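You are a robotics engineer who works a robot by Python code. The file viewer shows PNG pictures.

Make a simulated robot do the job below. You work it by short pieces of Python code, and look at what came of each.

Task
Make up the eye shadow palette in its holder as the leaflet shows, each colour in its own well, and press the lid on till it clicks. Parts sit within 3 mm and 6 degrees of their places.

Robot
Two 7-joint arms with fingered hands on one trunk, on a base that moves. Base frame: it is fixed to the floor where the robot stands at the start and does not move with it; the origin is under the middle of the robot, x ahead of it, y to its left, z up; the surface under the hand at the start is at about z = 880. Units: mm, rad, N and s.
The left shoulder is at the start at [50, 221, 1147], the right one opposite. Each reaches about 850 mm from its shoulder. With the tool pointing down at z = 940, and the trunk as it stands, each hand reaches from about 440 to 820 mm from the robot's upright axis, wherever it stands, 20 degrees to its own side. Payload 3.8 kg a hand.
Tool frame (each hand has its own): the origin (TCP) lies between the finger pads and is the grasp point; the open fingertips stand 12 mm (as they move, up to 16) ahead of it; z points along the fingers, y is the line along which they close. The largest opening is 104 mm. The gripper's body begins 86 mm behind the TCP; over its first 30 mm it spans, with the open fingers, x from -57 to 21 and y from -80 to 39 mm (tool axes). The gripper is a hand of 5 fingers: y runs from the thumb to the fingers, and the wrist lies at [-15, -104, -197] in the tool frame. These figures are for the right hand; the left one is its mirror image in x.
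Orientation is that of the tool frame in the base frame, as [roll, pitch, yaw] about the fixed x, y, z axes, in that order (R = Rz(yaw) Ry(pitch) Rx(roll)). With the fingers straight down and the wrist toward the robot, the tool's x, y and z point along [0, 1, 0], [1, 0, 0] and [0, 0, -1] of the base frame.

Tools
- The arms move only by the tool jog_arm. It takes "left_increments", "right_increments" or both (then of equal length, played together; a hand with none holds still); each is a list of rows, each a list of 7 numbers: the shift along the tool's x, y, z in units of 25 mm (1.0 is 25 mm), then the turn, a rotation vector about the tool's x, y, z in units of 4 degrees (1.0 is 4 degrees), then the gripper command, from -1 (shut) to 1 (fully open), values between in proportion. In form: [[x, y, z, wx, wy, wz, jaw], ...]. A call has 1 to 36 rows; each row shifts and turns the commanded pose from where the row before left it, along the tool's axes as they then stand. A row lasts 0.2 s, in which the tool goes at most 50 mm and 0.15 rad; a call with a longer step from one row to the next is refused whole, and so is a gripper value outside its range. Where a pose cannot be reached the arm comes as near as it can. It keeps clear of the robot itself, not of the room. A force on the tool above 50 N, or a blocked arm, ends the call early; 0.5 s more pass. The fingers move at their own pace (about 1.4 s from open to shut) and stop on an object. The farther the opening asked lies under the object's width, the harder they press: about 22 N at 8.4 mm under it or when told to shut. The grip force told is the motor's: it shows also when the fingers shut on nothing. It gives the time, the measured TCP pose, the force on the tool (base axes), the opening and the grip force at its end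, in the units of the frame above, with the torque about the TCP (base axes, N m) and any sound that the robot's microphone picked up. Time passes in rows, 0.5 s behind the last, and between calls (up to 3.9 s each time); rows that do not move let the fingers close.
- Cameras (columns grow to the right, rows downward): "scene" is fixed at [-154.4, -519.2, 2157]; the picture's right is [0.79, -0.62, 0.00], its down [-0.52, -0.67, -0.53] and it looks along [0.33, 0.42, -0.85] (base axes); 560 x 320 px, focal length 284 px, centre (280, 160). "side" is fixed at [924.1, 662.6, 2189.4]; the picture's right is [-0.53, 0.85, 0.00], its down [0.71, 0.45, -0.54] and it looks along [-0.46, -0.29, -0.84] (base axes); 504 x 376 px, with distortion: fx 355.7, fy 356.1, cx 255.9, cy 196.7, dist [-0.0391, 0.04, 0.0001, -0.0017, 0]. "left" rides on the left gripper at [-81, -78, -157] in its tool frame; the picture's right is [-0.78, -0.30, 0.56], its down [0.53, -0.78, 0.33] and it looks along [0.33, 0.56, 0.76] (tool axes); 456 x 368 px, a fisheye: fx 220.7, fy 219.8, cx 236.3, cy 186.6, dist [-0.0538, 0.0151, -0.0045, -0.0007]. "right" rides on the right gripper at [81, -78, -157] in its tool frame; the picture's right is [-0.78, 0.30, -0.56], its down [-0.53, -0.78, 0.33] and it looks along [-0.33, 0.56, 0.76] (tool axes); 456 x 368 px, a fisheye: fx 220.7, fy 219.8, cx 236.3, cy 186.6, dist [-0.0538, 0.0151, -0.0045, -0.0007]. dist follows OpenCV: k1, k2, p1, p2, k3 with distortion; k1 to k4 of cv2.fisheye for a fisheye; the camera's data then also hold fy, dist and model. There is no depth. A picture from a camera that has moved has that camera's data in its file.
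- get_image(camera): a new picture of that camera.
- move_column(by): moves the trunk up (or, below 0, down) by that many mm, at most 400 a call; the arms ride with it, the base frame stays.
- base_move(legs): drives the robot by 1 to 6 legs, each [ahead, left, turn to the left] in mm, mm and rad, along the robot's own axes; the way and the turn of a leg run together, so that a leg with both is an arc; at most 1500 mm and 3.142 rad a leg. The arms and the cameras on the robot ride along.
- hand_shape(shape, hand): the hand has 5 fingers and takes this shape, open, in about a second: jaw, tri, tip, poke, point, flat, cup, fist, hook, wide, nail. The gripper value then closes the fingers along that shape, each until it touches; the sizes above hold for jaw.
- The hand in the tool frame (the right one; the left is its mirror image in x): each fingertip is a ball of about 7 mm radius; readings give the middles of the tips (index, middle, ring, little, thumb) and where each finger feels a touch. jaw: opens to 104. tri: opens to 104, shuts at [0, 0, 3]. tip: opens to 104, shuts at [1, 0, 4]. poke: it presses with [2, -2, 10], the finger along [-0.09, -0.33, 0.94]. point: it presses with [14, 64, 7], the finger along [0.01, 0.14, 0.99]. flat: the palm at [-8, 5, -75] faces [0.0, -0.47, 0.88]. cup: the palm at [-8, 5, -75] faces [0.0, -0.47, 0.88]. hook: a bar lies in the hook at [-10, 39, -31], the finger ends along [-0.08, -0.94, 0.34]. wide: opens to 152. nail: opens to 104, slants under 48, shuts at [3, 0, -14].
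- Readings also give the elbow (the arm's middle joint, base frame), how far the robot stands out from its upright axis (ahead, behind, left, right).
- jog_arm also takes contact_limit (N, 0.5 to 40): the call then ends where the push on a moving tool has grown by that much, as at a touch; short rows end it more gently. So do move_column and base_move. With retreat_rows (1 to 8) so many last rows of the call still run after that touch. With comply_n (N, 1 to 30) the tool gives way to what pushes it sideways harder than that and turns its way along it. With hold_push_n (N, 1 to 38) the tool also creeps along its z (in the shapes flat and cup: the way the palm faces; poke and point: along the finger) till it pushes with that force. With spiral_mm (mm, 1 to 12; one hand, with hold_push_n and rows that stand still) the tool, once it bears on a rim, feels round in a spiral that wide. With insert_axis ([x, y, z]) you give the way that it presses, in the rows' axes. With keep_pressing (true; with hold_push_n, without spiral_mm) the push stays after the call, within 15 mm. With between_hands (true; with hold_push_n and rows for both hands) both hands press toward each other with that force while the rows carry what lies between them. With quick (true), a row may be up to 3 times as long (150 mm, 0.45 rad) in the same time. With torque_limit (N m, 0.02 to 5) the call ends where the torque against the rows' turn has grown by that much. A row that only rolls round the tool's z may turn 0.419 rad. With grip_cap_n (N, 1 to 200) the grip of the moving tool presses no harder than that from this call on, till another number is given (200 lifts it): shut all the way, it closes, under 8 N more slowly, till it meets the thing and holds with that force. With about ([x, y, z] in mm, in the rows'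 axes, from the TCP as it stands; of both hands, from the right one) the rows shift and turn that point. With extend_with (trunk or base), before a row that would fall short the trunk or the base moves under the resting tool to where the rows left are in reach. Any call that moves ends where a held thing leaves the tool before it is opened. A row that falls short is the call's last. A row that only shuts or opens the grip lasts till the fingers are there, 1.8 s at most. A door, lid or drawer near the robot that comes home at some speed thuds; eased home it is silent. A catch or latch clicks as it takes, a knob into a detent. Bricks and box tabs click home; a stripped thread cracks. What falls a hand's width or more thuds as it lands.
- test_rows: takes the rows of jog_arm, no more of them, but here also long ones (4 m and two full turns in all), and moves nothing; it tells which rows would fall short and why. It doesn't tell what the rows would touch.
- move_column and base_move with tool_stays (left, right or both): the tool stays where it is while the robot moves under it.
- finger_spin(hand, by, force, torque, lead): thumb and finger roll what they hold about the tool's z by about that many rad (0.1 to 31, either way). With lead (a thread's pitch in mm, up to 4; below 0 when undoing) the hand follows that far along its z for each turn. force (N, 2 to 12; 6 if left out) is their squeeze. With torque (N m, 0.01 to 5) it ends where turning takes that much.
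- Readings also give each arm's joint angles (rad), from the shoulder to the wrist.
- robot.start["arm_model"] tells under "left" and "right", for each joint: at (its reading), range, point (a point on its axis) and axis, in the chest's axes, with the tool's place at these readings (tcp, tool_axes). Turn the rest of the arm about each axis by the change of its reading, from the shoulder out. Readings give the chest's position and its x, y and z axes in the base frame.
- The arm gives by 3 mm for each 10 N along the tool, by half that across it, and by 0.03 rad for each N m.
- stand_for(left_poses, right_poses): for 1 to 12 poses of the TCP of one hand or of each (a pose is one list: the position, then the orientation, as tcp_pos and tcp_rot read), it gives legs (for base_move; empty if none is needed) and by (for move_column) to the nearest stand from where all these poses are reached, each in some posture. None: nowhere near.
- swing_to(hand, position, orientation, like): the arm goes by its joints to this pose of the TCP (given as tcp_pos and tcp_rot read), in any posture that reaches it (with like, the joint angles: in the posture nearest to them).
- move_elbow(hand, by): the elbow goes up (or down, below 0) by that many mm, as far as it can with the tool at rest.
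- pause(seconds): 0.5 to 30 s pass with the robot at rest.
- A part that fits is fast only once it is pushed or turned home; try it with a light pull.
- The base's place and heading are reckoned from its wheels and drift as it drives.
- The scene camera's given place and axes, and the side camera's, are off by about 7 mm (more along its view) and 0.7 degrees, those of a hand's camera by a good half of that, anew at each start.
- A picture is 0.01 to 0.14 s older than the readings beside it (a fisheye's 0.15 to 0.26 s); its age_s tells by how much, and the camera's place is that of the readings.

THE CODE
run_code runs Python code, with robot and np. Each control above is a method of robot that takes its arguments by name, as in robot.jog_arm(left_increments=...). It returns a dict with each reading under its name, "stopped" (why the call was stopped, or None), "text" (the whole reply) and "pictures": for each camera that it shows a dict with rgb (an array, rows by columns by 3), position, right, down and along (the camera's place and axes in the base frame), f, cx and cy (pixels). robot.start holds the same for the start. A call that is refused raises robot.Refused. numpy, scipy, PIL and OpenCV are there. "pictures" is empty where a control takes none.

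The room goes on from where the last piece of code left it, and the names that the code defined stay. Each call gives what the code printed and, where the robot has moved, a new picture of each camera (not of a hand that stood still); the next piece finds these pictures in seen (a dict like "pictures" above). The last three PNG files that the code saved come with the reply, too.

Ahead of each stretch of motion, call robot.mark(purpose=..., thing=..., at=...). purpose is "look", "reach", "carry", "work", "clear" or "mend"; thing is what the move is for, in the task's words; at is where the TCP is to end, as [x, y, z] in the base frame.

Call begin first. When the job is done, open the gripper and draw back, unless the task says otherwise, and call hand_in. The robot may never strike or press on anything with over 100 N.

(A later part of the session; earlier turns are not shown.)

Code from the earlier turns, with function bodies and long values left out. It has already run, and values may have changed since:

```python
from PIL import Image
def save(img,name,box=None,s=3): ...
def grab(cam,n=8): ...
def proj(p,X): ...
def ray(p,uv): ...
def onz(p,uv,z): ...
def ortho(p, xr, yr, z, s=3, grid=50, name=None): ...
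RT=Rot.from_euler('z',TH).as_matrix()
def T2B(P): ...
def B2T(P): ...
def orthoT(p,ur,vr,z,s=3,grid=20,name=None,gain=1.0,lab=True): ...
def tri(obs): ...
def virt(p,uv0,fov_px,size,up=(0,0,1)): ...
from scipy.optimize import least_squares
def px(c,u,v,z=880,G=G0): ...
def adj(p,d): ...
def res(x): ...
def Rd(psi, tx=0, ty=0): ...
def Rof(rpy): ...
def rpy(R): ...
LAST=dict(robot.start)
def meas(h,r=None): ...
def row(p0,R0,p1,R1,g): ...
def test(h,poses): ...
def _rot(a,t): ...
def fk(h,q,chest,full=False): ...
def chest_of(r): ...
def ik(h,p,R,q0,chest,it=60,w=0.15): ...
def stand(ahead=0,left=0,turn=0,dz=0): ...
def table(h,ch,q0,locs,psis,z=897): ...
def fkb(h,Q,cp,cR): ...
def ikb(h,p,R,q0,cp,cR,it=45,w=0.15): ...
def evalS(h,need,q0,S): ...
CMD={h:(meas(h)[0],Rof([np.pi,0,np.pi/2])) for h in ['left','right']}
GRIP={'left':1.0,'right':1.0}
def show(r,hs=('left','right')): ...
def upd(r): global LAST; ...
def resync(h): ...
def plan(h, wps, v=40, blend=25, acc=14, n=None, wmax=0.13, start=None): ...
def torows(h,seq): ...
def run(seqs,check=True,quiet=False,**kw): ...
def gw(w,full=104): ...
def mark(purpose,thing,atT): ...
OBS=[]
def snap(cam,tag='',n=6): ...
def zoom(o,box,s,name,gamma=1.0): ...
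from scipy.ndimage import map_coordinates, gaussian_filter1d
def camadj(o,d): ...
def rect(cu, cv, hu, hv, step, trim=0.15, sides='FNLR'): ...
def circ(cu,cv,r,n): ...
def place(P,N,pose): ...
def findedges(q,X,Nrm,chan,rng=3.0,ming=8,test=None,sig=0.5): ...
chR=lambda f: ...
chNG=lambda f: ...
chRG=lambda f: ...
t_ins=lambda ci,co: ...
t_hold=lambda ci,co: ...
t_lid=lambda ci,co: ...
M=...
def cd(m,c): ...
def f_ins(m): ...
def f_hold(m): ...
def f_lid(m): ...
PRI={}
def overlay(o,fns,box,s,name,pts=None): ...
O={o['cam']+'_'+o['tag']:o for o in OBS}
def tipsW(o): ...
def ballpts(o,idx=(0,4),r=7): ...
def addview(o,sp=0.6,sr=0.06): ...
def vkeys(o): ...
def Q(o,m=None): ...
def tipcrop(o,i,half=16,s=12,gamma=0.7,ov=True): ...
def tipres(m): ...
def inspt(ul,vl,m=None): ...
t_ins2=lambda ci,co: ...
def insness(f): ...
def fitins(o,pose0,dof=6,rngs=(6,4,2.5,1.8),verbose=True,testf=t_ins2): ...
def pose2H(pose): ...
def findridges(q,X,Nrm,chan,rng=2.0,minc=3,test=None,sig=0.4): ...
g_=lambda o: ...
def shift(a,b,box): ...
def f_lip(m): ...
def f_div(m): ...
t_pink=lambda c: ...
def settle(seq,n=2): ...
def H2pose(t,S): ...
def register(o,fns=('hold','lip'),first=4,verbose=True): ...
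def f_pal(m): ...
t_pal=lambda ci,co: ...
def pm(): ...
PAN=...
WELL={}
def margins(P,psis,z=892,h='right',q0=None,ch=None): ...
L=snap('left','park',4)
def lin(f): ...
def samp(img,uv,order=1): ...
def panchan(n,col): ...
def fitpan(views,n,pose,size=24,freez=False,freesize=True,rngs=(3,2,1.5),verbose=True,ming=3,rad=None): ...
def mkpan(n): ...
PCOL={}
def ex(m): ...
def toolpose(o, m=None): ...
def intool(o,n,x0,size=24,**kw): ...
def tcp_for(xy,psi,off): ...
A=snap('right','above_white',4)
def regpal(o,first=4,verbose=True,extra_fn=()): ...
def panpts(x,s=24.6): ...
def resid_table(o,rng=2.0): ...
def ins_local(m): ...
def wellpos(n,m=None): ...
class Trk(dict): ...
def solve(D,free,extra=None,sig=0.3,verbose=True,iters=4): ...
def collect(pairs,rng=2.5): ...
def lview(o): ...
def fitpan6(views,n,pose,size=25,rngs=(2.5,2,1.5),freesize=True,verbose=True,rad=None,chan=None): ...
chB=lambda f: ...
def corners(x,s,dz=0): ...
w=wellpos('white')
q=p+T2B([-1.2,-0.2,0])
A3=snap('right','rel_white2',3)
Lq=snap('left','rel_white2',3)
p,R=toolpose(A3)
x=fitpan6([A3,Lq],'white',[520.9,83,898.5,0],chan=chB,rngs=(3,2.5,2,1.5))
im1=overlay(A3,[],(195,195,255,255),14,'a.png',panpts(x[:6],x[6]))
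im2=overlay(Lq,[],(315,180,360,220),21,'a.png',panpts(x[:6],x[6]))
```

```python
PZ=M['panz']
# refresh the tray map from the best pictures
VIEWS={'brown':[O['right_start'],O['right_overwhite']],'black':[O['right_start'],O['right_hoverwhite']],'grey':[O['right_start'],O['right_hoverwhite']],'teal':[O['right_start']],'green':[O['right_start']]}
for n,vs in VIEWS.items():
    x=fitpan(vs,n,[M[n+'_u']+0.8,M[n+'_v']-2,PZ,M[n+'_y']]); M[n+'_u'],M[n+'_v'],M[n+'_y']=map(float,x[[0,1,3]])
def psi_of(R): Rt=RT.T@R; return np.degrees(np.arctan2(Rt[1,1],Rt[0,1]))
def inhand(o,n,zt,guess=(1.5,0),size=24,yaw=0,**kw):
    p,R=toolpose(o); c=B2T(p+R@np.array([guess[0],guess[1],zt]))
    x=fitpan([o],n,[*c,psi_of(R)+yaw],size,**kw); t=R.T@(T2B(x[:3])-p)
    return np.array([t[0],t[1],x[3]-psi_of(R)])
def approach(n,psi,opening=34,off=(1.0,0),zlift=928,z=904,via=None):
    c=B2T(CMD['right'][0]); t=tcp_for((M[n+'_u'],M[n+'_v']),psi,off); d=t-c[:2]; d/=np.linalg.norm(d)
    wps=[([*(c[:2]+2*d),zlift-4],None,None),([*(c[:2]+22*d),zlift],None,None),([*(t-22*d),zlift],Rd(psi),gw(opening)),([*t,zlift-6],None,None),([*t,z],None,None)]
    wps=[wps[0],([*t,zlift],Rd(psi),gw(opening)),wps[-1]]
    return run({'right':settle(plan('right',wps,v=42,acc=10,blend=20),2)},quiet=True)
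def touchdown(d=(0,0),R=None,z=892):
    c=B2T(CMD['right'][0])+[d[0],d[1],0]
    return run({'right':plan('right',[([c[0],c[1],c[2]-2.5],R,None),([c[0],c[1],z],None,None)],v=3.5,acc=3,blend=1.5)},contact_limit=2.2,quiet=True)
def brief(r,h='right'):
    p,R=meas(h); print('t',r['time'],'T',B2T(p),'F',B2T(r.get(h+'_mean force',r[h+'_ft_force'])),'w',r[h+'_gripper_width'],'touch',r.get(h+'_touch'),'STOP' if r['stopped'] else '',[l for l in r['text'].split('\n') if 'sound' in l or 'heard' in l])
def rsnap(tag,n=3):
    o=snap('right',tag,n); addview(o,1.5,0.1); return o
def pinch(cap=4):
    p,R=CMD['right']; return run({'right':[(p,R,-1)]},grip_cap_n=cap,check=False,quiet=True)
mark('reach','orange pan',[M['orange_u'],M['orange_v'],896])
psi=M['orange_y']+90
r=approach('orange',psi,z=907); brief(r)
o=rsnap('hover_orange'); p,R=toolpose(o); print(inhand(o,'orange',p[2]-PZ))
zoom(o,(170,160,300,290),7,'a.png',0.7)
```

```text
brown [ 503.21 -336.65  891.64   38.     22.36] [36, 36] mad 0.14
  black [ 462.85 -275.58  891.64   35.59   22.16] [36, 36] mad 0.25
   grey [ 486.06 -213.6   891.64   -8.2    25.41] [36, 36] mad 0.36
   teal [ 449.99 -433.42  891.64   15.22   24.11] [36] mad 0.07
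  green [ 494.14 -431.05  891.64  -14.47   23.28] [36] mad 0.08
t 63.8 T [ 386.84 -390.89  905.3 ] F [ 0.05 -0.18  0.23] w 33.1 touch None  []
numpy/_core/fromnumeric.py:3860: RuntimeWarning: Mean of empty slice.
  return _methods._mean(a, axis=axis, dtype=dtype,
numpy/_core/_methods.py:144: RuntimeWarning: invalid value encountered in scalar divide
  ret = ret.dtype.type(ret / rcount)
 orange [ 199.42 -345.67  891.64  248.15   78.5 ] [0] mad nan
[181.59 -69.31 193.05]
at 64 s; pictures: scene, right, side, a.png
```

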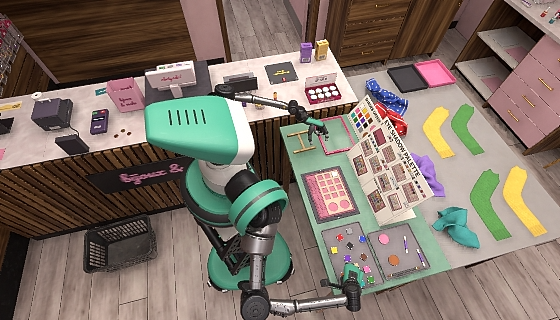

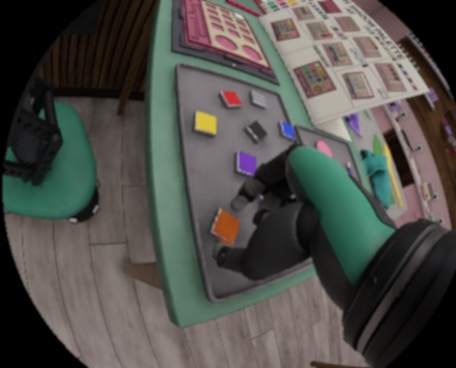

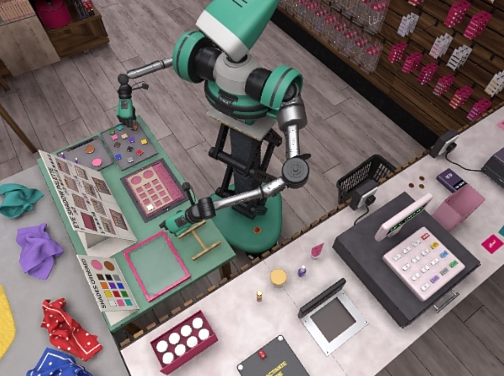

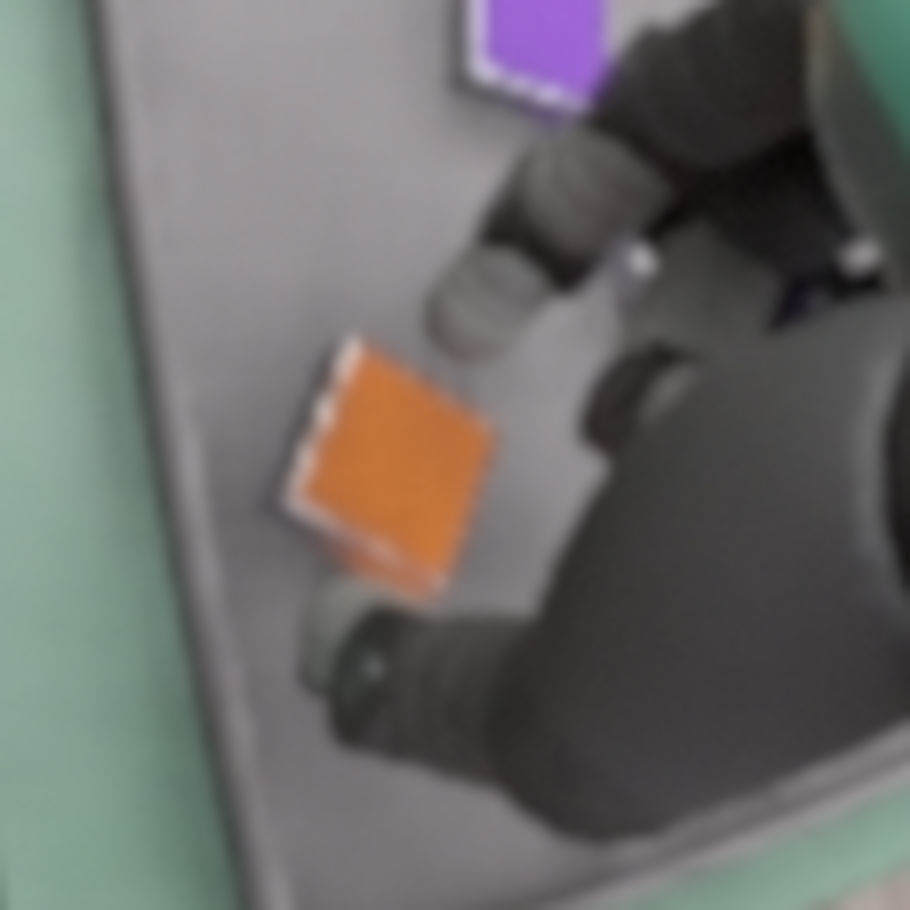

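```python
import warnings; warnings.simplefilter('ignore')
def coarse(o,n,c,yaw,size=23,rng=6,rad=False):
    q=Q(o); ch=panchan(n,PCOL[n]); img=ch(q['f32']); best=None
    g=np.arange(-rng,rng+0.1,0.5); du,dv=[a.ravel() for a in np.meshgrid(g,g)]
    P,N=circ(0,0,size/2,28) if rad else rect(0,0,size/2,size/2,7); X,Nn=place(P,N,[*c,yaw]); D=T2B(np.c_[du,dv,0*du])
    def s(Y): uv=proj(q,Y[None]+D[:,None]); return map_coordinates(img,[uv[...,1],uv[...,0]],order=1)
    d=s(X-1.6*Nn)-s(X+1.6*Nn); sc=np.mean(np.sign(d)*np.sqrt(np.abs(d)),1); k=sc.argmax()
    return np.array([c[0]+du[k],c[1]+dv[k],c[2]])
def inhand(o,n,zt,guess=(1.5,0),size=23.8,yaw=0,rng=6,**kw):
    p,R=toolpose(o); c=B2T(p+R@np.array([guess[0],guess[1],zt])); c=coarse(o,n,c,psi_of(R)+yaw,size,rng,rad=kw.get('rad') is not None)
    x=fitpan([o],n,[*c,psi_of(R)+yaw],size,rngs=(1.5,1.2),**kw); t=R.T@(T2B(x[:3])-p); o['x']=x
    return np.array([t[0],t[1],x[3]-psi_of(R)])
p,R=toolpose(o); print(B2T(p),B2T(CMD['right'][0])); print(inhand(o,'orange',p[2]-PZ))
overlay(o,[],(190,185,270,265),10,'a.png',panpts(o['x'][:4],o['x'][4]));
```

```text
[ 388.03 -392.76  905.85] [ 389.86 -391.44  907.  ]
 orange [ 391.98 -390.16  891.64   55.66   23.52] [36] mad 0.20
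[-1.8   4.37  0.56]
at 64 s; pictures: a.png
```

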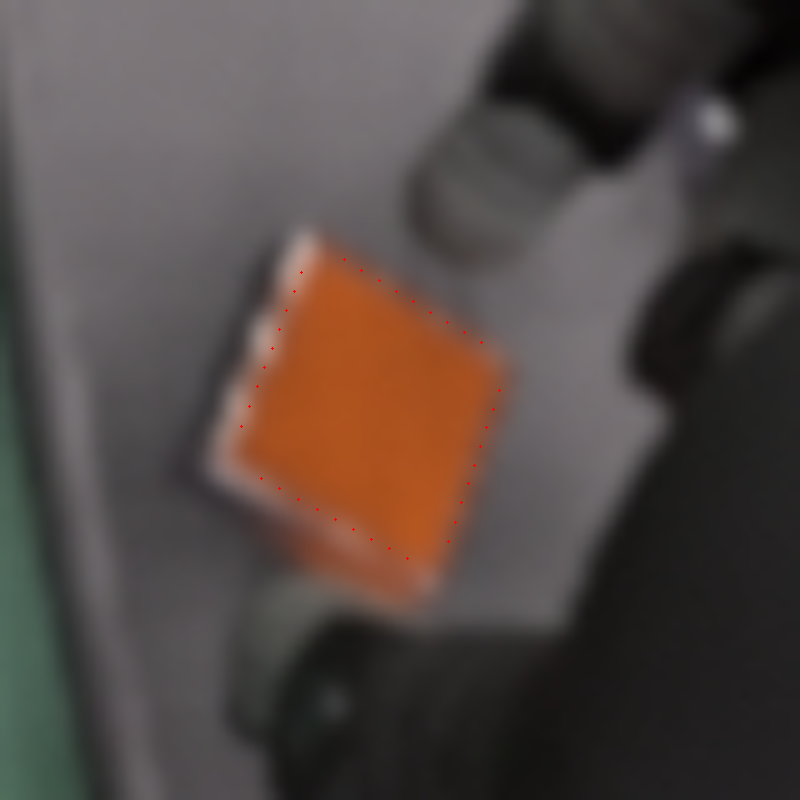

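```python
for n in ['yellow','purple','red']:
    c=coarse(o,n,[M[n+'_u'],M[n+'_v'],PZ],M[n+'_y']); x=fitpan([o],n,[*c,M[n+'_y']],rngs=(1.5,1.2)); print('   diff',x[:2]-[M[n+'_u'],M[n+'_v']])
for k in range(3): PRI['v%d_%d'%(o['id'],k)]=(0,3)
pa=[(o,'pan_yellow'),(o,'pan_purple'),(o,'pan_red'),(o,'hold')]
for it in range(3):
    D=collect(pa,4-it); solve(D,vkeys(o),verbose=it==2)
p,R=toolpose(o); print(B2T(p),psi_of(R)); print(inhand(o,'orange',p[2]-PZ)); print(LAST['right_tcp_rot'],rpy(CMD['right'][1]),LAST['robot x, y, heading'],LAST['chest position'])
```

```text
yellow [ 390.04 -276.98  891.64  -11.58   24.  ] [36] mad 0.11
   diff [2.34 0.51]
 purple [ 434.47 -323.74  891.64  -15.62   23.72] [35] mad 0.18
   diff [2.32 0.71]
    red [ 435.33 -228.33  891.64   15.99   23.69] [36] mad 0.13
   diff [2.13 0.86]
v30_0=-2.57(0.30) v30_1=-1.15(0.28) v30_2=-1.86(0.45) v30_3=-0.41(0.07) v30_4=0.18(0.07) v30_5=0.08(0.05)
right hover_orange pan_yellow 28 mad 0.16; right hover_orange pan_purple 28 mad 0.20; right hover_orange pan_red 24 mad 0.16; right hover_orange hold 28 mad 0.31; 
[ 385.16 -393.09  906.27] 54.75401535810034
 orange [ 389.42 -390.54  891.64   55.42   23.59] [36] mad 0.21
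[-1.99  4.57  0.66]
[3.139, -0.004, 2.117] [3.14 0.   2.12] [-3.3, -1.1, 0.001] [-24.4, 1.0, 1305.7]
at 64 s; pictures: none, as the robot has not moved
```

```python
def grasp(n,o,want=(1.0,0.0),zt=None,cap=4,**kw):
    p,R=toolpose(o); e=inhand(o,n,zt if zt is not None else p[2]-PZ,**kw)
    d=(RT.T@R)@np.array([e[0]-want[0],e[1]-want[1],0]); assert np.linalg.norm(d)<8,d
    Rn=Rd(psi_of(CMD['right'][1])+(e[2] if kw.get('rad') is None else 0))
    c=B2T(CMD['right'][0])+[d[0],d[1],0]
    r=run({'right':plan('right',[([c[0],c[1],c[2]-3],Rn,None),([c[0],c[1],890],None,None)],v=3.5,acc=3,blend=1.5)},contact_limit=2.2,quiet=True); brief(r)
    r=pinch(cap); brief(r)
    g=rsnap('grip_'+n); e=inhand(g,n,3.9,rng=4,**kw); print('in hand',e); return g,e
g,e=grasp('orange',o)
overlay(g,[],(190,185,270,265),10,'a.png',panpts(g['x'][:4],g['x'][4]));
```

```text
orange [ 389.42 -390.54  891.64   55.42   23.59] [36] mad 0.21
t 65.5 T [ 393.75 -388.48  896.6 ] F [-0.15 -0.4   1.7 ] w 33.4 touch [None, None, None, None, [3.0, -28.5, 12.1]] STOP []
t 66.2 T [ 393.62 -388.43  897.1 ] F [-0.33 -0.11  1.67] w 21.2 touch [[1.3, 15.8, 8.0], None, None, None, [1.5, -18.7, 8.2]]  []
 orange [ 390.82 -388.61  891.64   54.88   23.79] [36] mad 0.11
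in hand [ 2.82  0.48 -0.92]
at 66 s; pictures: scene, right, side, a.png
```

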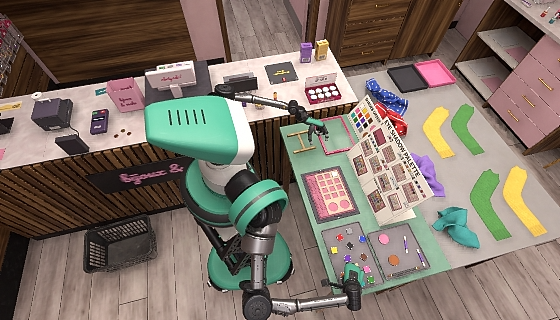

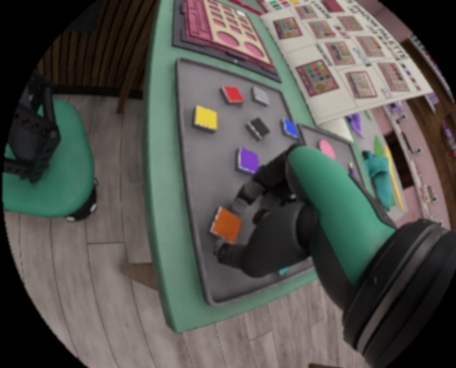

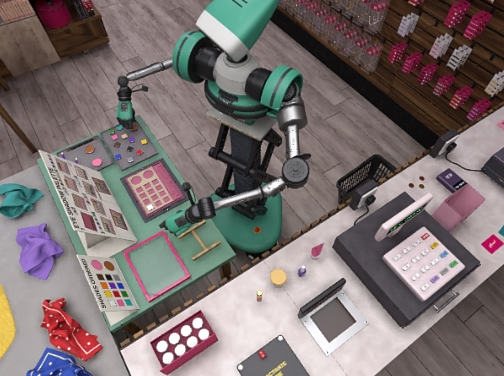

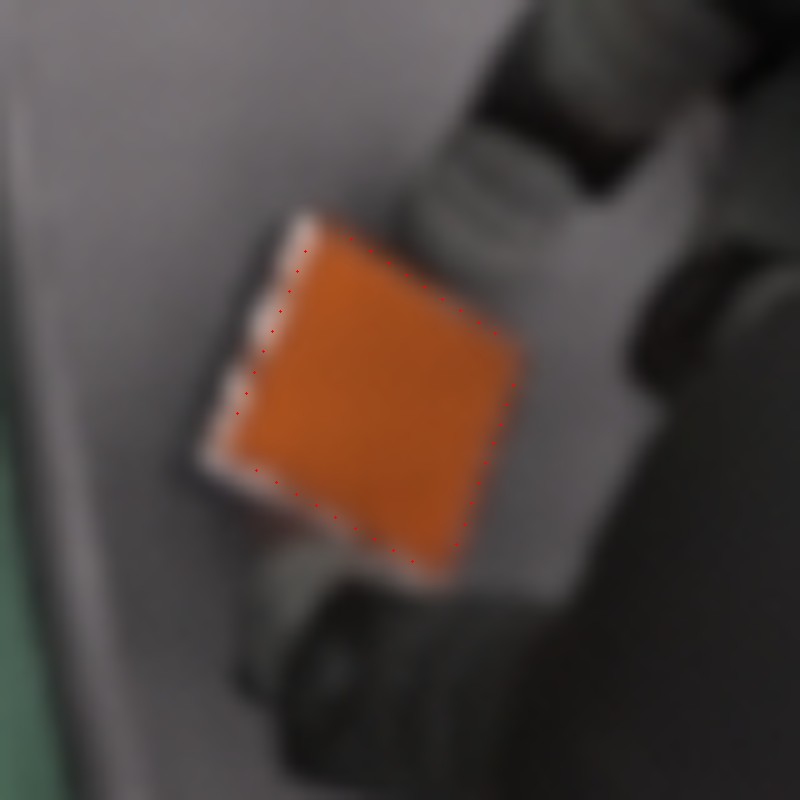

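```python
def carry(n,e,psi0,z,zlift=928,yawcorr=True):
    psi=psi0+M['pyaw']-(e[2] if yawcorr else 0); t=tcp_for(wellpos(n),psi,e[:2]); c=B2T(CMD['right'][0]); R0=CMD['right'][1]
    mark('carry',n+' pan' if n in WELL else ('round pink pan' if n=='rpink' else 'round brown pan'),[*t,z-3])
    wps=[([*c[:2],zlift],R0,None),([*t,zlift+2],Rd(psi),None),([*t,z],None,None)]
    r=run({'right':settle(plan('right',wps,v=40,acc=8,blend=20),3)},quiet=True); brief(r); return r
def look(n,tag,e,zt=4.0,size=23.8,stereo=True,pic=True,**kw):
    o=rsnap(tag+'_'+n); regpal(o,4,False,REGX); p,R=toolpose(o); w=wellpos(n)
    pred=B2T(p+R@np.array([e[0],e[1],zt])); e2=inhand(o,n,zt,guess=e[:2],yaw=e[2],rng=2.5,size=size,verbose=False,**kw); x=o['x']
    print('tool',B2T(p),'cmd',B2T(CMD['right'][0]),'inhand',e2); print('  pred-well',pred[:2]-w,'right-well',x[:2]-w,'yaw %.2f'%((x[3]-M['pyaw']+45)%90-45),'size %.2f'%x[4],'z %.1f'%x[2])
    lq=snap('left',tag+'_'+n,3); lview(lq); xs=None
    if stereo:
        xs=fitpan([o,lq],n,x[:4],x[4],freez=True,rngs=(1.5,1.2),verbose=False,**kw); print('  stereo-well',xs[:2]-w,'yaw %.2f'%((xs[3]-M['pyaw']+45)%90-45),'z %.1f'%xs[2],'size %.2f'%xs[4])
    if pic: pics(o,lq,x,kw.get('rad'))
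    return o,lq,x,xs
REGX=()
def pics(o,lq,x,rad=None,name='a.png'):
    X=panpts(x[:4],x[4]) if not rad else place(*circ(0,0,x[4]/2,36),x[:4])[0]
    h1,h2=(34,22) if not rad else (48,32)
    c=proj(Q(o),T2B(x[:3])).astype(int); im1=overlay(o,[],(c[0]-h1,c[1]-h1,c[0]+h1,c[1]+h1),10,name,X)
    c=proj(Q(lq),T2B(x[:3])).astype(int); im2=overlay(lq,[],(c[0]-h2,c[1]-h2,c[0]+h2,c[1]+h2),15,name,X)
    hh=min(im1.shape[0],im2.shape[0]); Image.fromarray(np.hstack([im1[:hh],im2[:hh]])).save(name)
carry('orange',e,90,909)
o,lq,x,xs=look('orange','above',e)
```

```text
t 70.5 T [521.42   7.38 909.  ] F [ 0.05 -0.19 -0.1 ] w 21.2 touch [[0.5, 12.9, 4.0], None, None, None, [-0.6, -12.8, 4.1]]  []
tool [523.77   5.92 909.63] cmd [523.68   8.82 909.  ] inhand [2.76 0.89 0.31]
  pred-well [ 0.09 -2.86] right-well [ 0.14 -2.46] yaw 0.76 size 23.39 z 905.6
  stereo-well [-0.09 -2.68] yaw 0.81 z 906.1 size 23.30
at 70 s; pictures: scene, right, side, a.png
```

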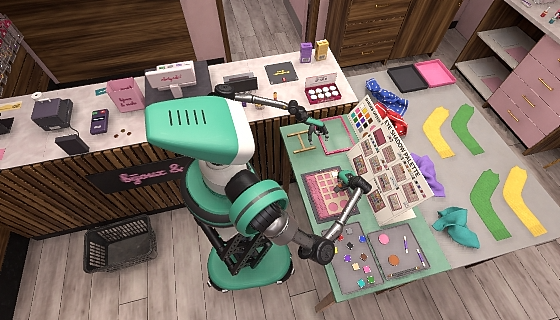

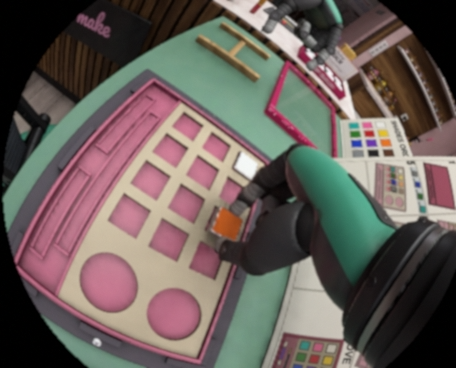

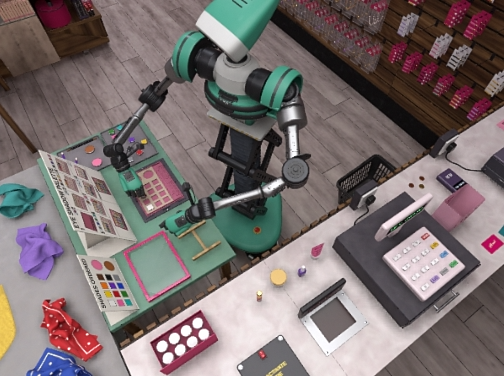

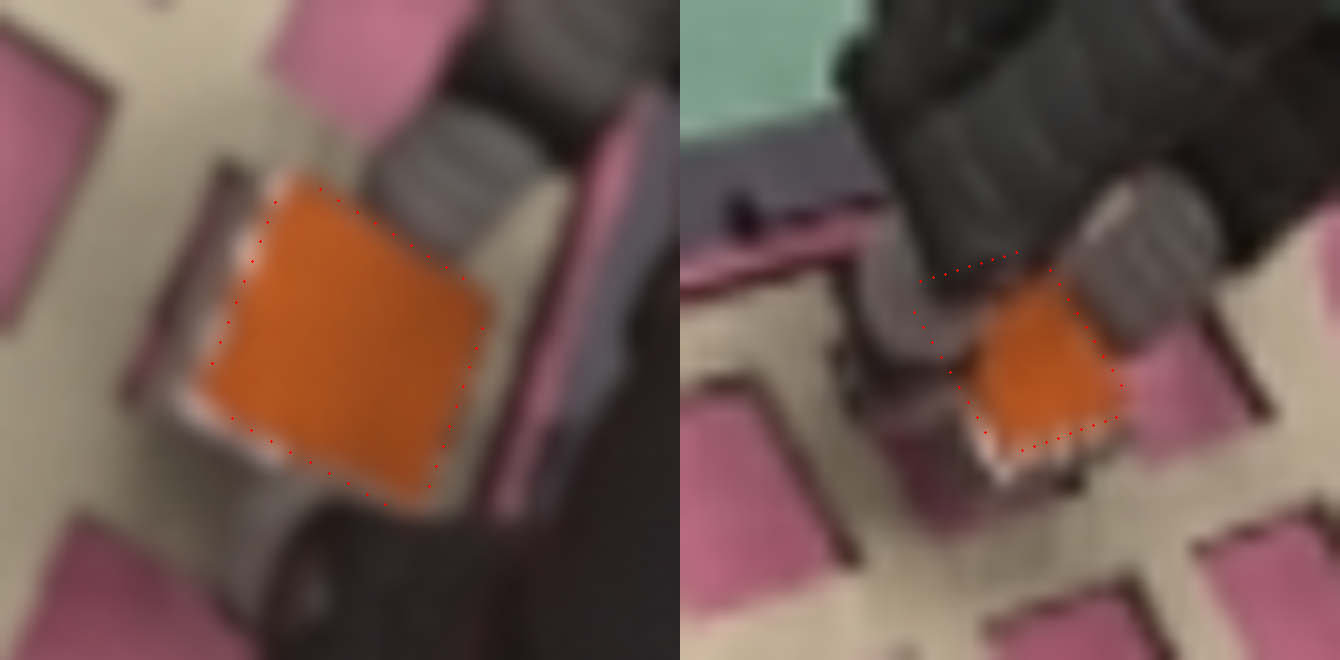

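```python
def nudge(d,dyaw=0,n=2,st=3):
    p,R=CMD['right']; Rn=Rd(psi_of(R)+dyaw) if dyaw else R; q=p+T2B(d); g=GRIP['right']
    seq=[(p+(q-p)*(i+1)/n,Rn,g) for i in range(n)]
    r=run({'right':settle(seq,st)},check=False,quiet=True); brief(r); return r
nudge([0.05,2.65,-3.8],-0.6)
o,lq,x,xs=look('orange','low',e)
```

```text
t 71.5 T [522.39   9.89 906.1 ] F [ 0.32 -0.12  0.52] w 21.2 touch [[0.7, 13.9, 4.7], None, None, None, [0.1, -12.8, 3.9]]  []
tool [524.01   9.01 905.91] cmd [523.73  11.47 905.2 ] inhand [2.7  0.91 0.45]
  pred-well [0.32 0.25] right-well [0.44 0.68] yaw 0.42 size 23.41 z 901.9
  stereo-well [0.14 0.39] yaw 0.28 z 902.5 size 23.36
at 72 s; pictures: scene, right, side, a.png
```

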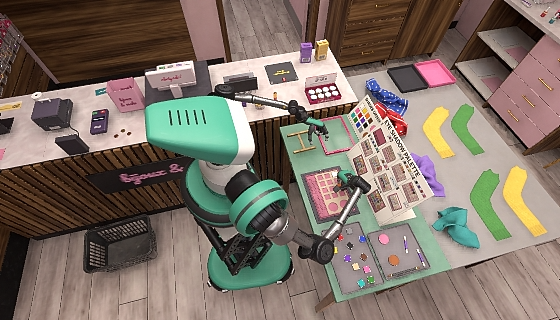

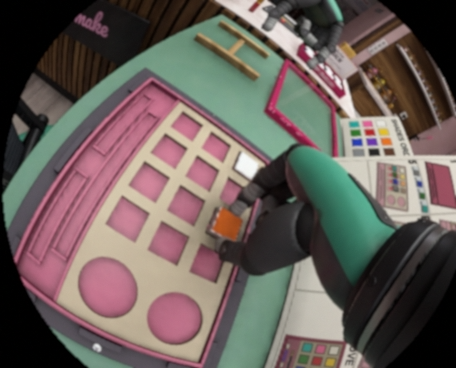

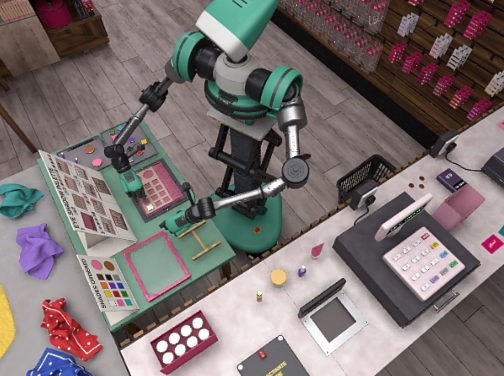

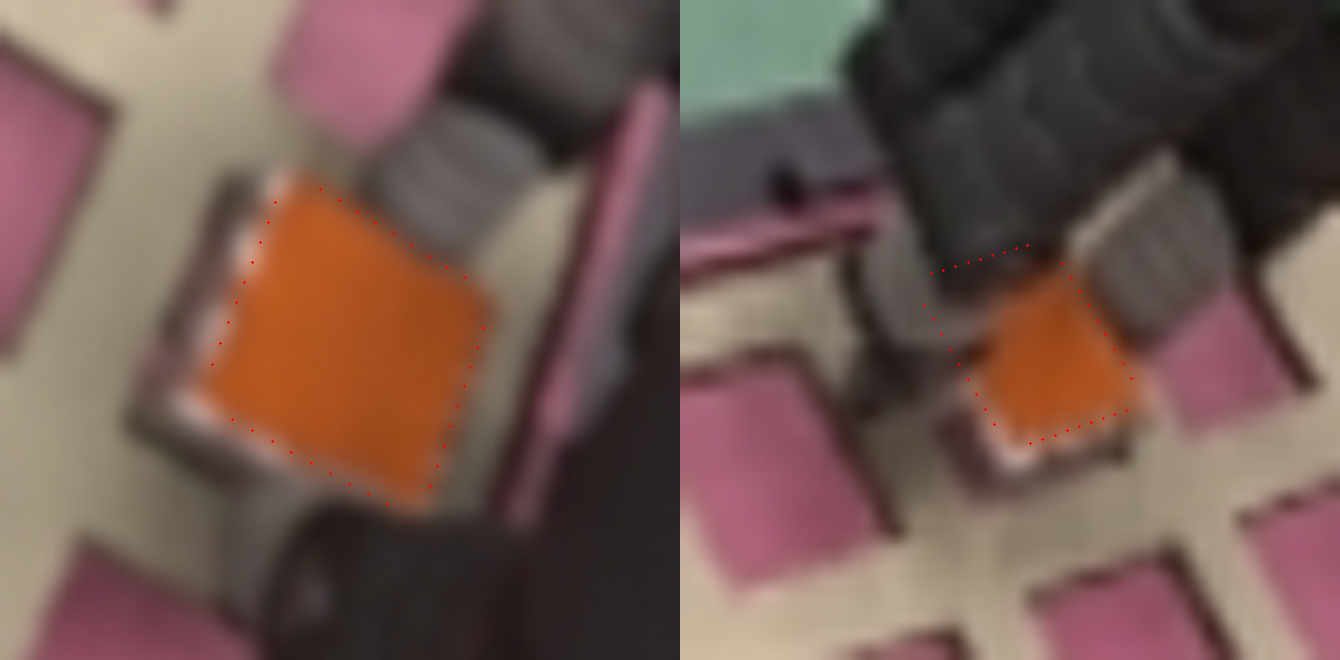

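```python
def release(n,w=29,size=23.6,**kw):
    p,R=CMD['right']; r=run({'right':[(p,R,gw(w))]*2},check=False,quiet=True); brief(r)
    o=rsnap('rel_'+n); regpal(o,3,False,REGX); lq=snap('left','rel_'+n,3); lview(lq); w=wellpos(n)
    c=coarse(o,n,[*w,898.2],M['pyaw'],size,2.5,rad=kw.get('rad') is not None)
    x=fitpan6([o,lq],n,[*c,M['pyaw']],size,rngs=(2,1.5,1.2),verbose=False,**kw)
    x1=fitpan([o],n,[*c,M['pyaw']],size,rngs=(1.5,1.2),verbose=False,**kw)
    print(n,'seated? off',x[:2]-w,'z %.1f'%x[2],'yaw %.1f'%(x[3]-M['pyaw']),'tilt',x[4:6],'size %.1f'%x[6],'| right only at 898.2:',x1[:2]-w,'size %.1f'%x1[4])
    pics(o,lq,np.r_[x[:4],x[6]],kw.get('rad')); return x
x=release('orange')
```

```text
t 73.0 T [523.72   9.6  907.6 ] F [ 0.12 -0.09  0.62] w 29.7 touch None  []
orange seated? off [-0.1  -0.03] z 898.2 yaw 0.1 tilt [ 0.7  -0.45] size 23.2 | right only at 898.2: [-0.09 -0.04] size 23.3
at 73 s; pictures: scene, right, side, a.png
```

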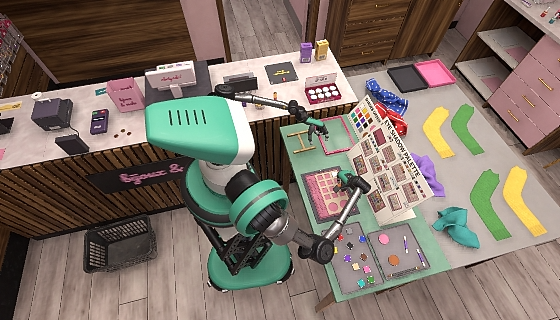

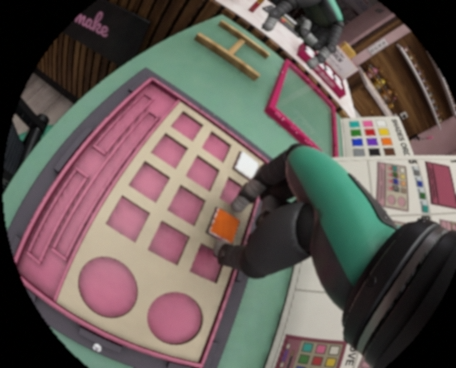

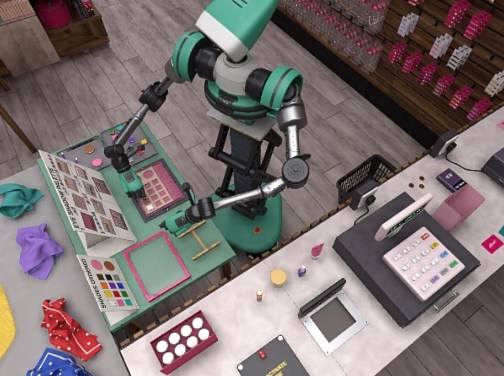

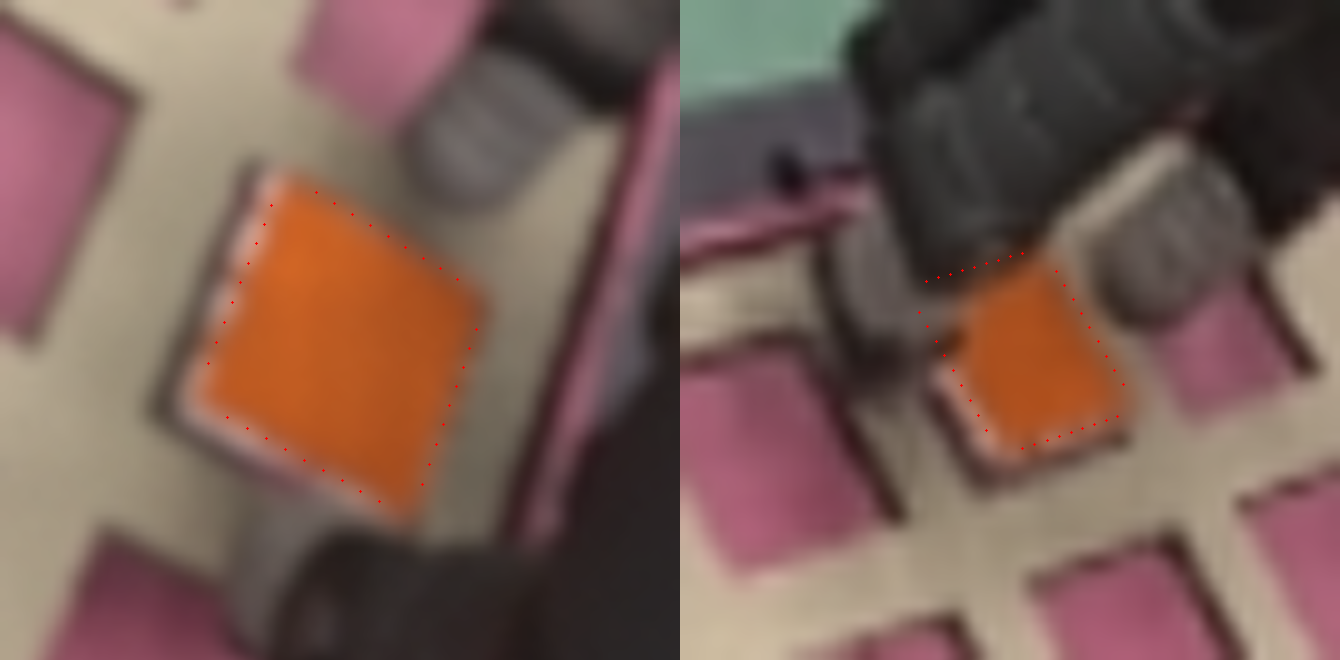

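```python
CMD['right']=(CMD['right'][0]+T2B([0.9,-2.9,0]),CMD['right'][1])
def grasp(n,o,want=(1.0,0.3),zt=None,cap=4,**kw):
    p,R=toolpose(o); e=inhand(o,n,zt if zt is not None else p[2]-PZ,**kw); print('seen at',e)
    d=(RT.T@R)@np.array([e[0]-want[0],e[1]-want[1],0]); assert np.linalg.norm(d)<7 and abs(e[2])<8,(d,e)
    Rn=Rd(psi_of(CMD['right'][1])+(e[2] if kw.get('rad') is None else 0))
    c=B2T(CMD['right'][0])+[d[0],d[1],0]
    r=run({'right':plan('right',[([c[0],c[1],c[2]-3],Rn,None),([c[0],c[1],890],None,None)],v=3.5,acc=3,blend=1.5)},contact_limit=2.2,quiet=True); brief(r)
    z=meas('right')[0][2]; CMD['right']=(T2B([c[0],c[1],z]),Rn)
    assert 893<z<899,'unexpected height'
    r=pinch(cap); brief(r)
    g=rsnap('grip_'+n); e=inhand(g,n,3.9,rng=4,**kw); print('in hand',e)
    X=panpts(g['x'][:4],g['x'][4]) if kw.get('rad') is None else place(*circ(0,0,g['x'][4]/2,36),g['x'][:4])[0]
    overlay(g,[],(180,175,280,275),7,'b.png',X)
    return g,e
def hover(n,psi,opening=34,z=907):
    mark('reach',n+' pan' if n in PAN else ('round pink pan' if n=='rpink' else 'round brown pan'),[M[n+'_u'],M[n+'_v'],896])
    r=approach(n,psi,opening,z=z); brief(r); return rsnap('hover_'+n)
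o=hover('brown',M['brown_y'])
g,e=grasp('brown',o,size=22.8)
```

```text
t 76.4 T [ 503.   -336.35  906.6 ] F [ 0.09 -0.    0.44] w 31.9 touch None  []
  brown [ 504.55 -334.59  891.64   38.08   23.09] [36] mad 0.16
seen at [-0.24  2.5  -0.09]
t 78.1 T [ 505.59 -335.53  896.9 ] F [0.23 0.21 0.5 ] w 33.4 touch [None, None, None, None, [3.5, -27.6, 11.7]] STOP []
t 78.8 T [ 503.46 -336.15  896.6 ] F [-0.1   0.02  1.43] w 20.1 touch [[1.4, 16.4, 8.3], None, None, None, [1.1, -16.4, 6.0]]  []
  brown [ 503.86 -335.98  892.97   38.28   22.97] [36] mad 0.16
in hand [0.75 0.65 0.63]
at 79 s; pictures: scene, right, side, b.png
```

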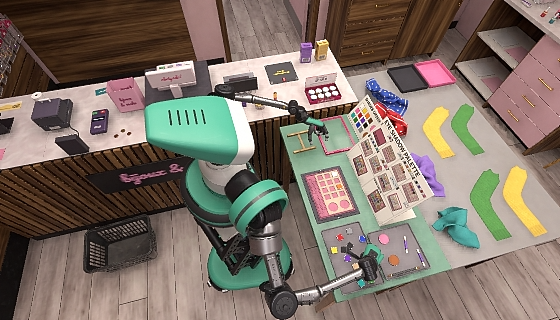

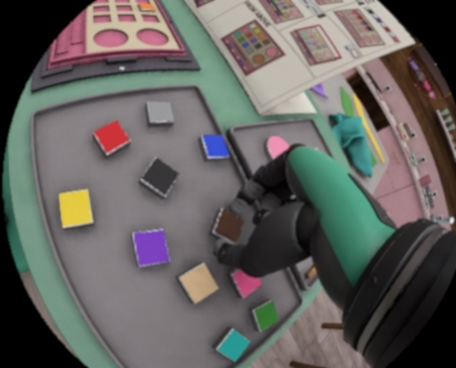

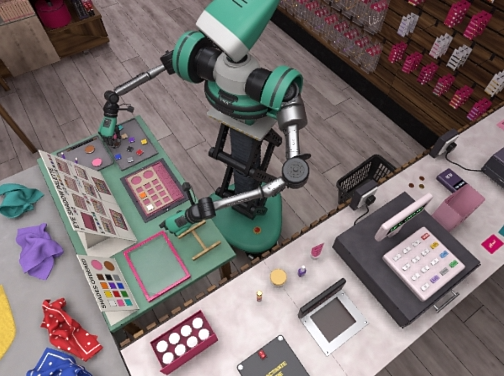

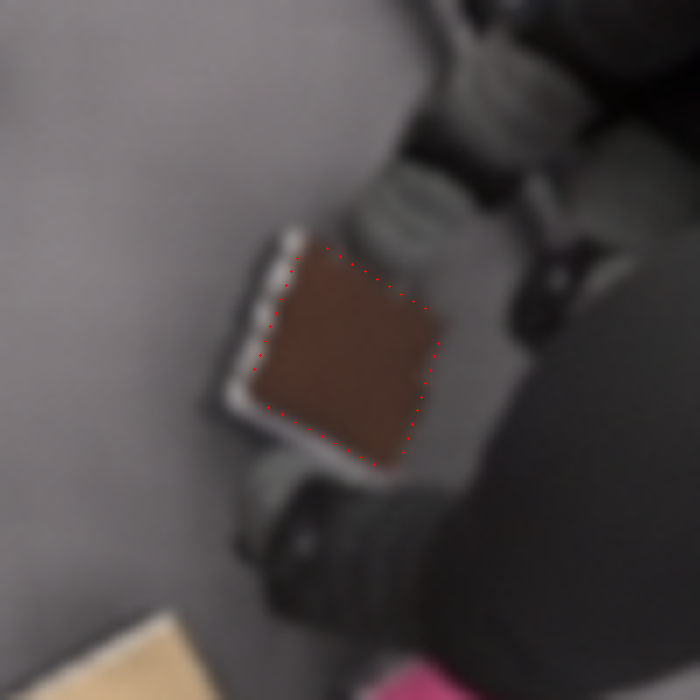

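```python
def panchan(n,col):
    if n in('white','grey'): return lambda f:lin(f).mean(-1)*255
    if n=='black': return lambda f:-lin(f).mean(-1)*255*4
    c=lin(col); c=c-c.mean(); nc=np.linalg.norm(c); c=c/nc
    wb=WB/WB.mean()
    def ch(f):
        l=lin(f)/wb; return (l-l.mean(-1,keepdims=True))@c*(100/nc)
    return ch
WB=np.ones(3)
gO=[o_ for o_ in OBS if o_['tag']=='grip_orange'][0]
print(inhand(gO,'orange',3.9)); print(inhand(g,'brown',3.9)); e=inhand(g,'brown',3.9,verbose=False)
for n in ['yellow','red','purple','blue','teal','green','beige','black','grey']:
    c=coarse(g,n,[M[n+'_u'],M[n+'_v'],PZ],M[n+'_y']); x=fitpan([g],n,[*c,M[n+'_y']],rngs=(1.5,1.2)); print('        diff',x[:2]-[M[n+'_u'],M[n+'_v']])
carry('brown',e,0,911)
o,lq,x,xs=look('brown','above',e,size=23.5)
```

```text
orange [ 390.2  -388.61  891.64   55.78   23.98] [36] mad 0.15
[ 3.34  0.12 -0.01]
  brown [ 503.28 -336.01  892.97   37.93   24.69] [32] mad 0.27
[1.08 0.18 0.29]
 yellow [ 388.09 -276.97  891.64  -10.27   24.24] [36] mad 0.07
        diff [0.38 0.53]
    red [ 433.84 -228.31  891.64   17.05   24.57] [36] mad 0.05
        diff [0.63 0.88]
 purple [ 432.66 -324.    891.64  -14.78   24.5 ] [36] mad 0.10
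        diff [0.51 0.44]
   blue [ 529.74 -260.7   891.64   -9.78   24.39] [36] mad 0.11
        diff [0.39 0.73]
   teal [ 450.65 -433.13  891.64   16.72   24.54] [36] mad 0.12
        diff [0.65 0.29]
  green [ 495.4  -430.88  891.64  -12.02   24.86] [36] mad 0.11
        diff [1.25 0.16]
  beige [ 454.17 -365.62  891.64    0.56   24.05] [36] mad 0.11
        diff [0.73 0.33]
  black [ 463.94 -274.44  891.64   35.01   23.42] [36] mad 0.41
        diff [1.09 1.14]
   grey [ 486.62 -212.21  891.64   -9.08   25.05] [36] mad 0.19
        diff [0.56 1.39]
t 82.5 T [520.28 -28.56 909.9 ] F [0.23 0.27 0.18] w 19.7 touch [[0.5, 12.6, 4.0], None, None, None, [-0.7, -12.7, 4.0]]  []
tool [520.   -29.25 909.1 ] cmd [520.62 -28.88 911.  ] inhand [ 3.28 -0.63  4.08]
  pred-well [-0.61 -0.38] right-well [-1.39  1.83] yaw 3.68 size 22.53 z 905.1
  stereo-well [ 1.72 -1.24] yaw 4.12 z 898.4 size 23.49
at 83 s; pictures: scene, right, side, a.png
```

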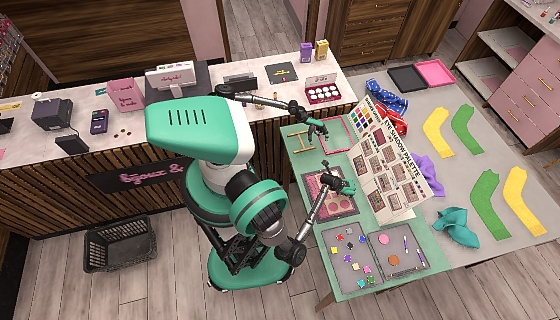

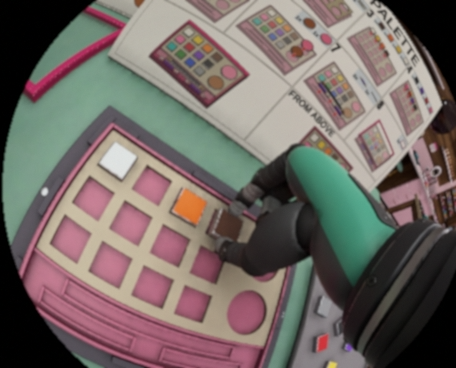

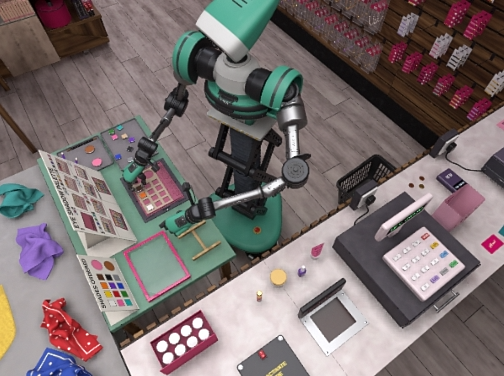

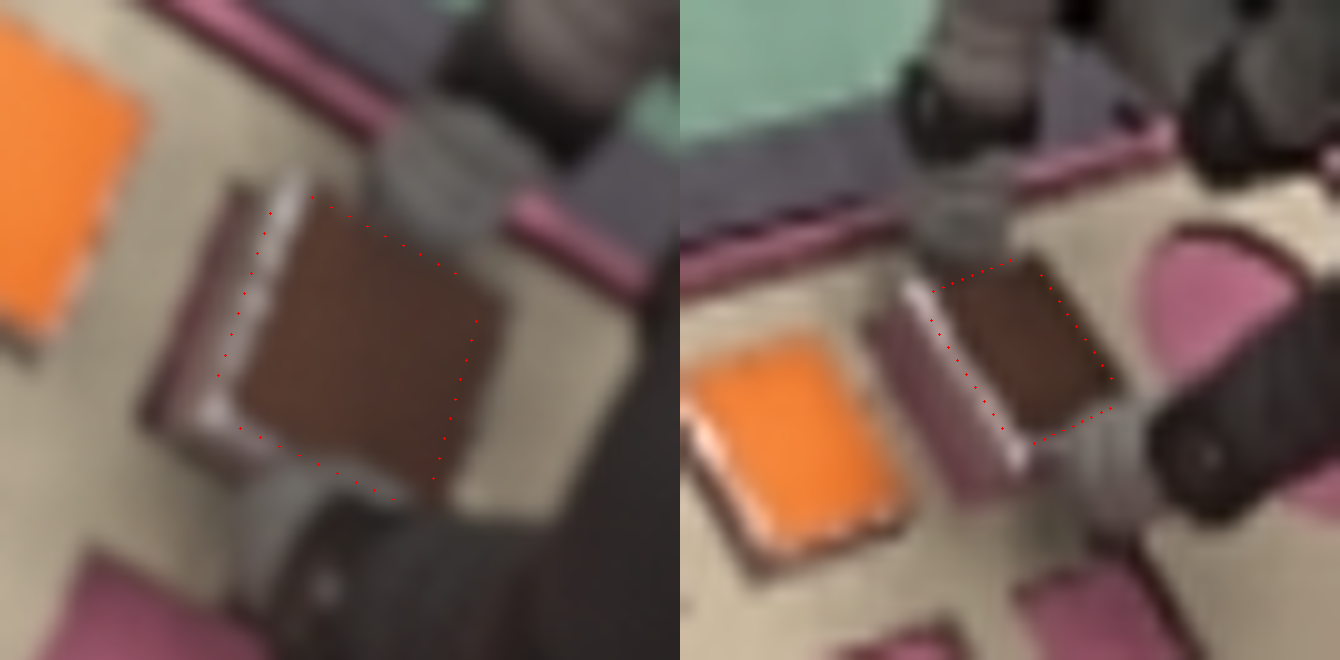

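```python
def genedges(q,X,Nrm,rng=2.0,inset=2.6):
    uv=proj(q,X); T=np.cross(Nrm,[0,0,1.]); t=proj(q,X+T*0.5)-proj(q,X-T*0.5); t/=np.linalg.norm(t,axis=1,keepdims=True)
    n=np.c_[t[:,1],-t[:,0]]; n*=np.sign(np.sum(n*(proj(q,X+Nrm*0.5)-uv),1))[:,None]
    s=np.arange(-inset-1.5,inset+1.01,0.1); Lm=lin(q['f32']); prof=0
    for dt in (-1,0,1):
        S=uv[:,None]+s[None,:,None]*n[:,None]+dt*t[:,None]; prof=prof+samp(Lm,S,3)/3
    ci=prof[:,s<-inset].mean(1); E=[];ok=[]
    for i in range(len(X)):
        d=prof[i]-ci[i]; nd=np.linalg.norm(d,axis=1)
        # first local maximum of the distance beyond the edge, else the end of the window
        k=len(s)-1
        for j in range(np.searchsorted(s,-0.5),len(s)-1):
            if nd[j]>nd[j+1] and nd[j]>0.45*nd.max(): k=j;break
        a=d@d[k]/max(nd[k]**2,1e-9); j=k
        while j>0 and a[j]>0.5: j-=1
        x=s[j]+0.1*(0.5-a[j])/max(a[j+1]-a[j],1e-6); E.append(uv[i]+x*n[i])
        ok.append(abs(x)<rng and nd[k]>0.25*np.linalg.norm(ci[i])*0.5 and nd[k]>0.012)
    return np.array(E),n,np.array(ok),ci
def genfit(views,pose,size=24,fr=(0,1,3,4),rad=None,verbose=False,its=3,x6=(0,0)):
    x=np.r_[pose[:4],size,x6].astype(float); fr=[k for k in fr if not(rad and k==3)]
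    def mod(x):
        P,N=rect(0,0,x[4]/2,x[4]/2,12) if not rad else circ(0,0,x[4]/2,48)
        return place(P,N,np.r_[x[:4],x[5:7]])
    for it in range(its):
        DD=[]
        for o in views:
            q=Q(o); X,N=mod(x); E,nn,ok,ci=genedges(q,X,N,inset=2.6 if o['cam']=='right' else 1.6)
            c0=samp(lin(o['f32']),proj(q,T2B(x[:3]))[None])[0]
            ok&=np.linalg.norm(ci-c0,axis=1)<0.55*np.linalg.norm(c0)+0.004
            DD.append((q,E,nn,ok))
        def res(y):
            z=x.copy(); z[fr]=y; X=mod(z)[0]
            return np.concatenate([np.sum((proj(q,X[ok])-E[ok])*nn[ok],1) for q,E,nn,ok in DD]+[[(z[4]-size)*0.3]])
        s=least_squares(res,x[fr],loss='cauchy',f_scale=0.25); x[fr]=s.x
    if verbose: print('   gen',np.round(x,2),[int(d[3].sum()) for d in DD],'mad %.2f'%(1.48*np.median(np.abs(s.fun))))
    return x
def geninhand(o,e,zt=3.9,size=23.8,rad=None,verbose=False):
    p,R=toolpose(o); c=B2T(p+R@np.array([e[0],e[1],zt])); x=genfit([o],[*c,psi_of(R)+e[2]],size,rad=rad,verbose=verbose)
    t=R.T@(T2B(x[:3])-p); return np.array([t[0],t[1],x[3]-psi_of(R),x[4]]),x
T={o_['tag']:o_ for o_ in OBS if o_['cam']=='right'}; TL={o_['tag']:o_ for o_ in OBS if o_['cam']=='left'}
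for tg,e0 in [('grip_orange',(3.3,0.1,0)),('above_orange',(3.3,0.1,0)),('low_orange',(3.3,0.1,0)),('grip_brown',e),('above_brown',e),('gripwhite',(3,0,0)),('above_white',(3,0,0)),('low_white',(3,0,0))]:
    ee,x=geninhand(T[tg],e0); print(tg,ee)
    if tg in TL and not tg.startswith('grip'):
        n=tg.split('_')[1]; xs=genfit([T[tg],TL[tg]],x[:4],x[4],fr=(0,1,2,3,4),verbose=True); print('      single',x[:2]-wellpos(n),'stereo',xs[:2]-wellpos(n),'dz %.2f'%(xs[2]-x[2]))
for tg in ['rel_orange','rel_white2']:
    n=tg.split('_')[1].rstrip('2'); xs=genfit([T[tg],TL[tg]],[*wellpos(n),898,0],24,fr=(0,1,2,3,4,5,6),verbose=True); print(tg,xs[:2]-wellpos(n))
```

```text
grip_orange [ 3.68 -0.31  0.19 24.84]
above_orange [ 3.29 -0.2  -0.35 24.68]
   gen [520.96   6.45 904.55  91.59  24.87   0.     0.  ] [48, 29] mad 0.50
      single [-0.37 -3.54] stereo [ 0.11 -2.8 ] dz -1.18
low_orange [ 3.3  -0.18  0.58 24.6 ]
   gen [521.28   9.45 900.77  90.72  24.84   0.     0.  ] [48, 29] mad 0.31
      single [-0.15 -0.41] stereo [0.43 0.2 ] dz -1.25
grip_brown [ 0.5   0.54  0.82 23.5 ]
above_brown [ 0.56  0.36  1.37 23.81]
   gen [520.66 -28.91 904.76   1.31  23.83   0.     0.  ] [47, 45] mad 0.22
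      single [-0.43 -0.9 ] stereo [-0.14 -1.11] dz -0.44
gripwhite [ 2.93 -0.62  0.36 24.43]
above_white [ 3.12 -0.28  1.41 24.67]
   gen [520.19  84.35 903.37  91.7   24.51   0.     0.  ] [48, 41] mad 0.27
      single [-0.98  0.66] stereo [-0.77  1.  ] dz -0.30
low_white [ 3.06 -0.53  0.75 24.83]
   gen [520.47   8.71 897.8   -0.57  25.73  -5.4    5.8 ] [48, 45] mad 0.37
rel_orange [-0.39 -0.54]
   gen [520.65  83.04 897.51   0.8   24.23   0.42  -1.05] [48, 44] mad 0.20
rel_white2 [-0.31 -0.32]
at 83 s; pictures: none, as the robot has not moved
```

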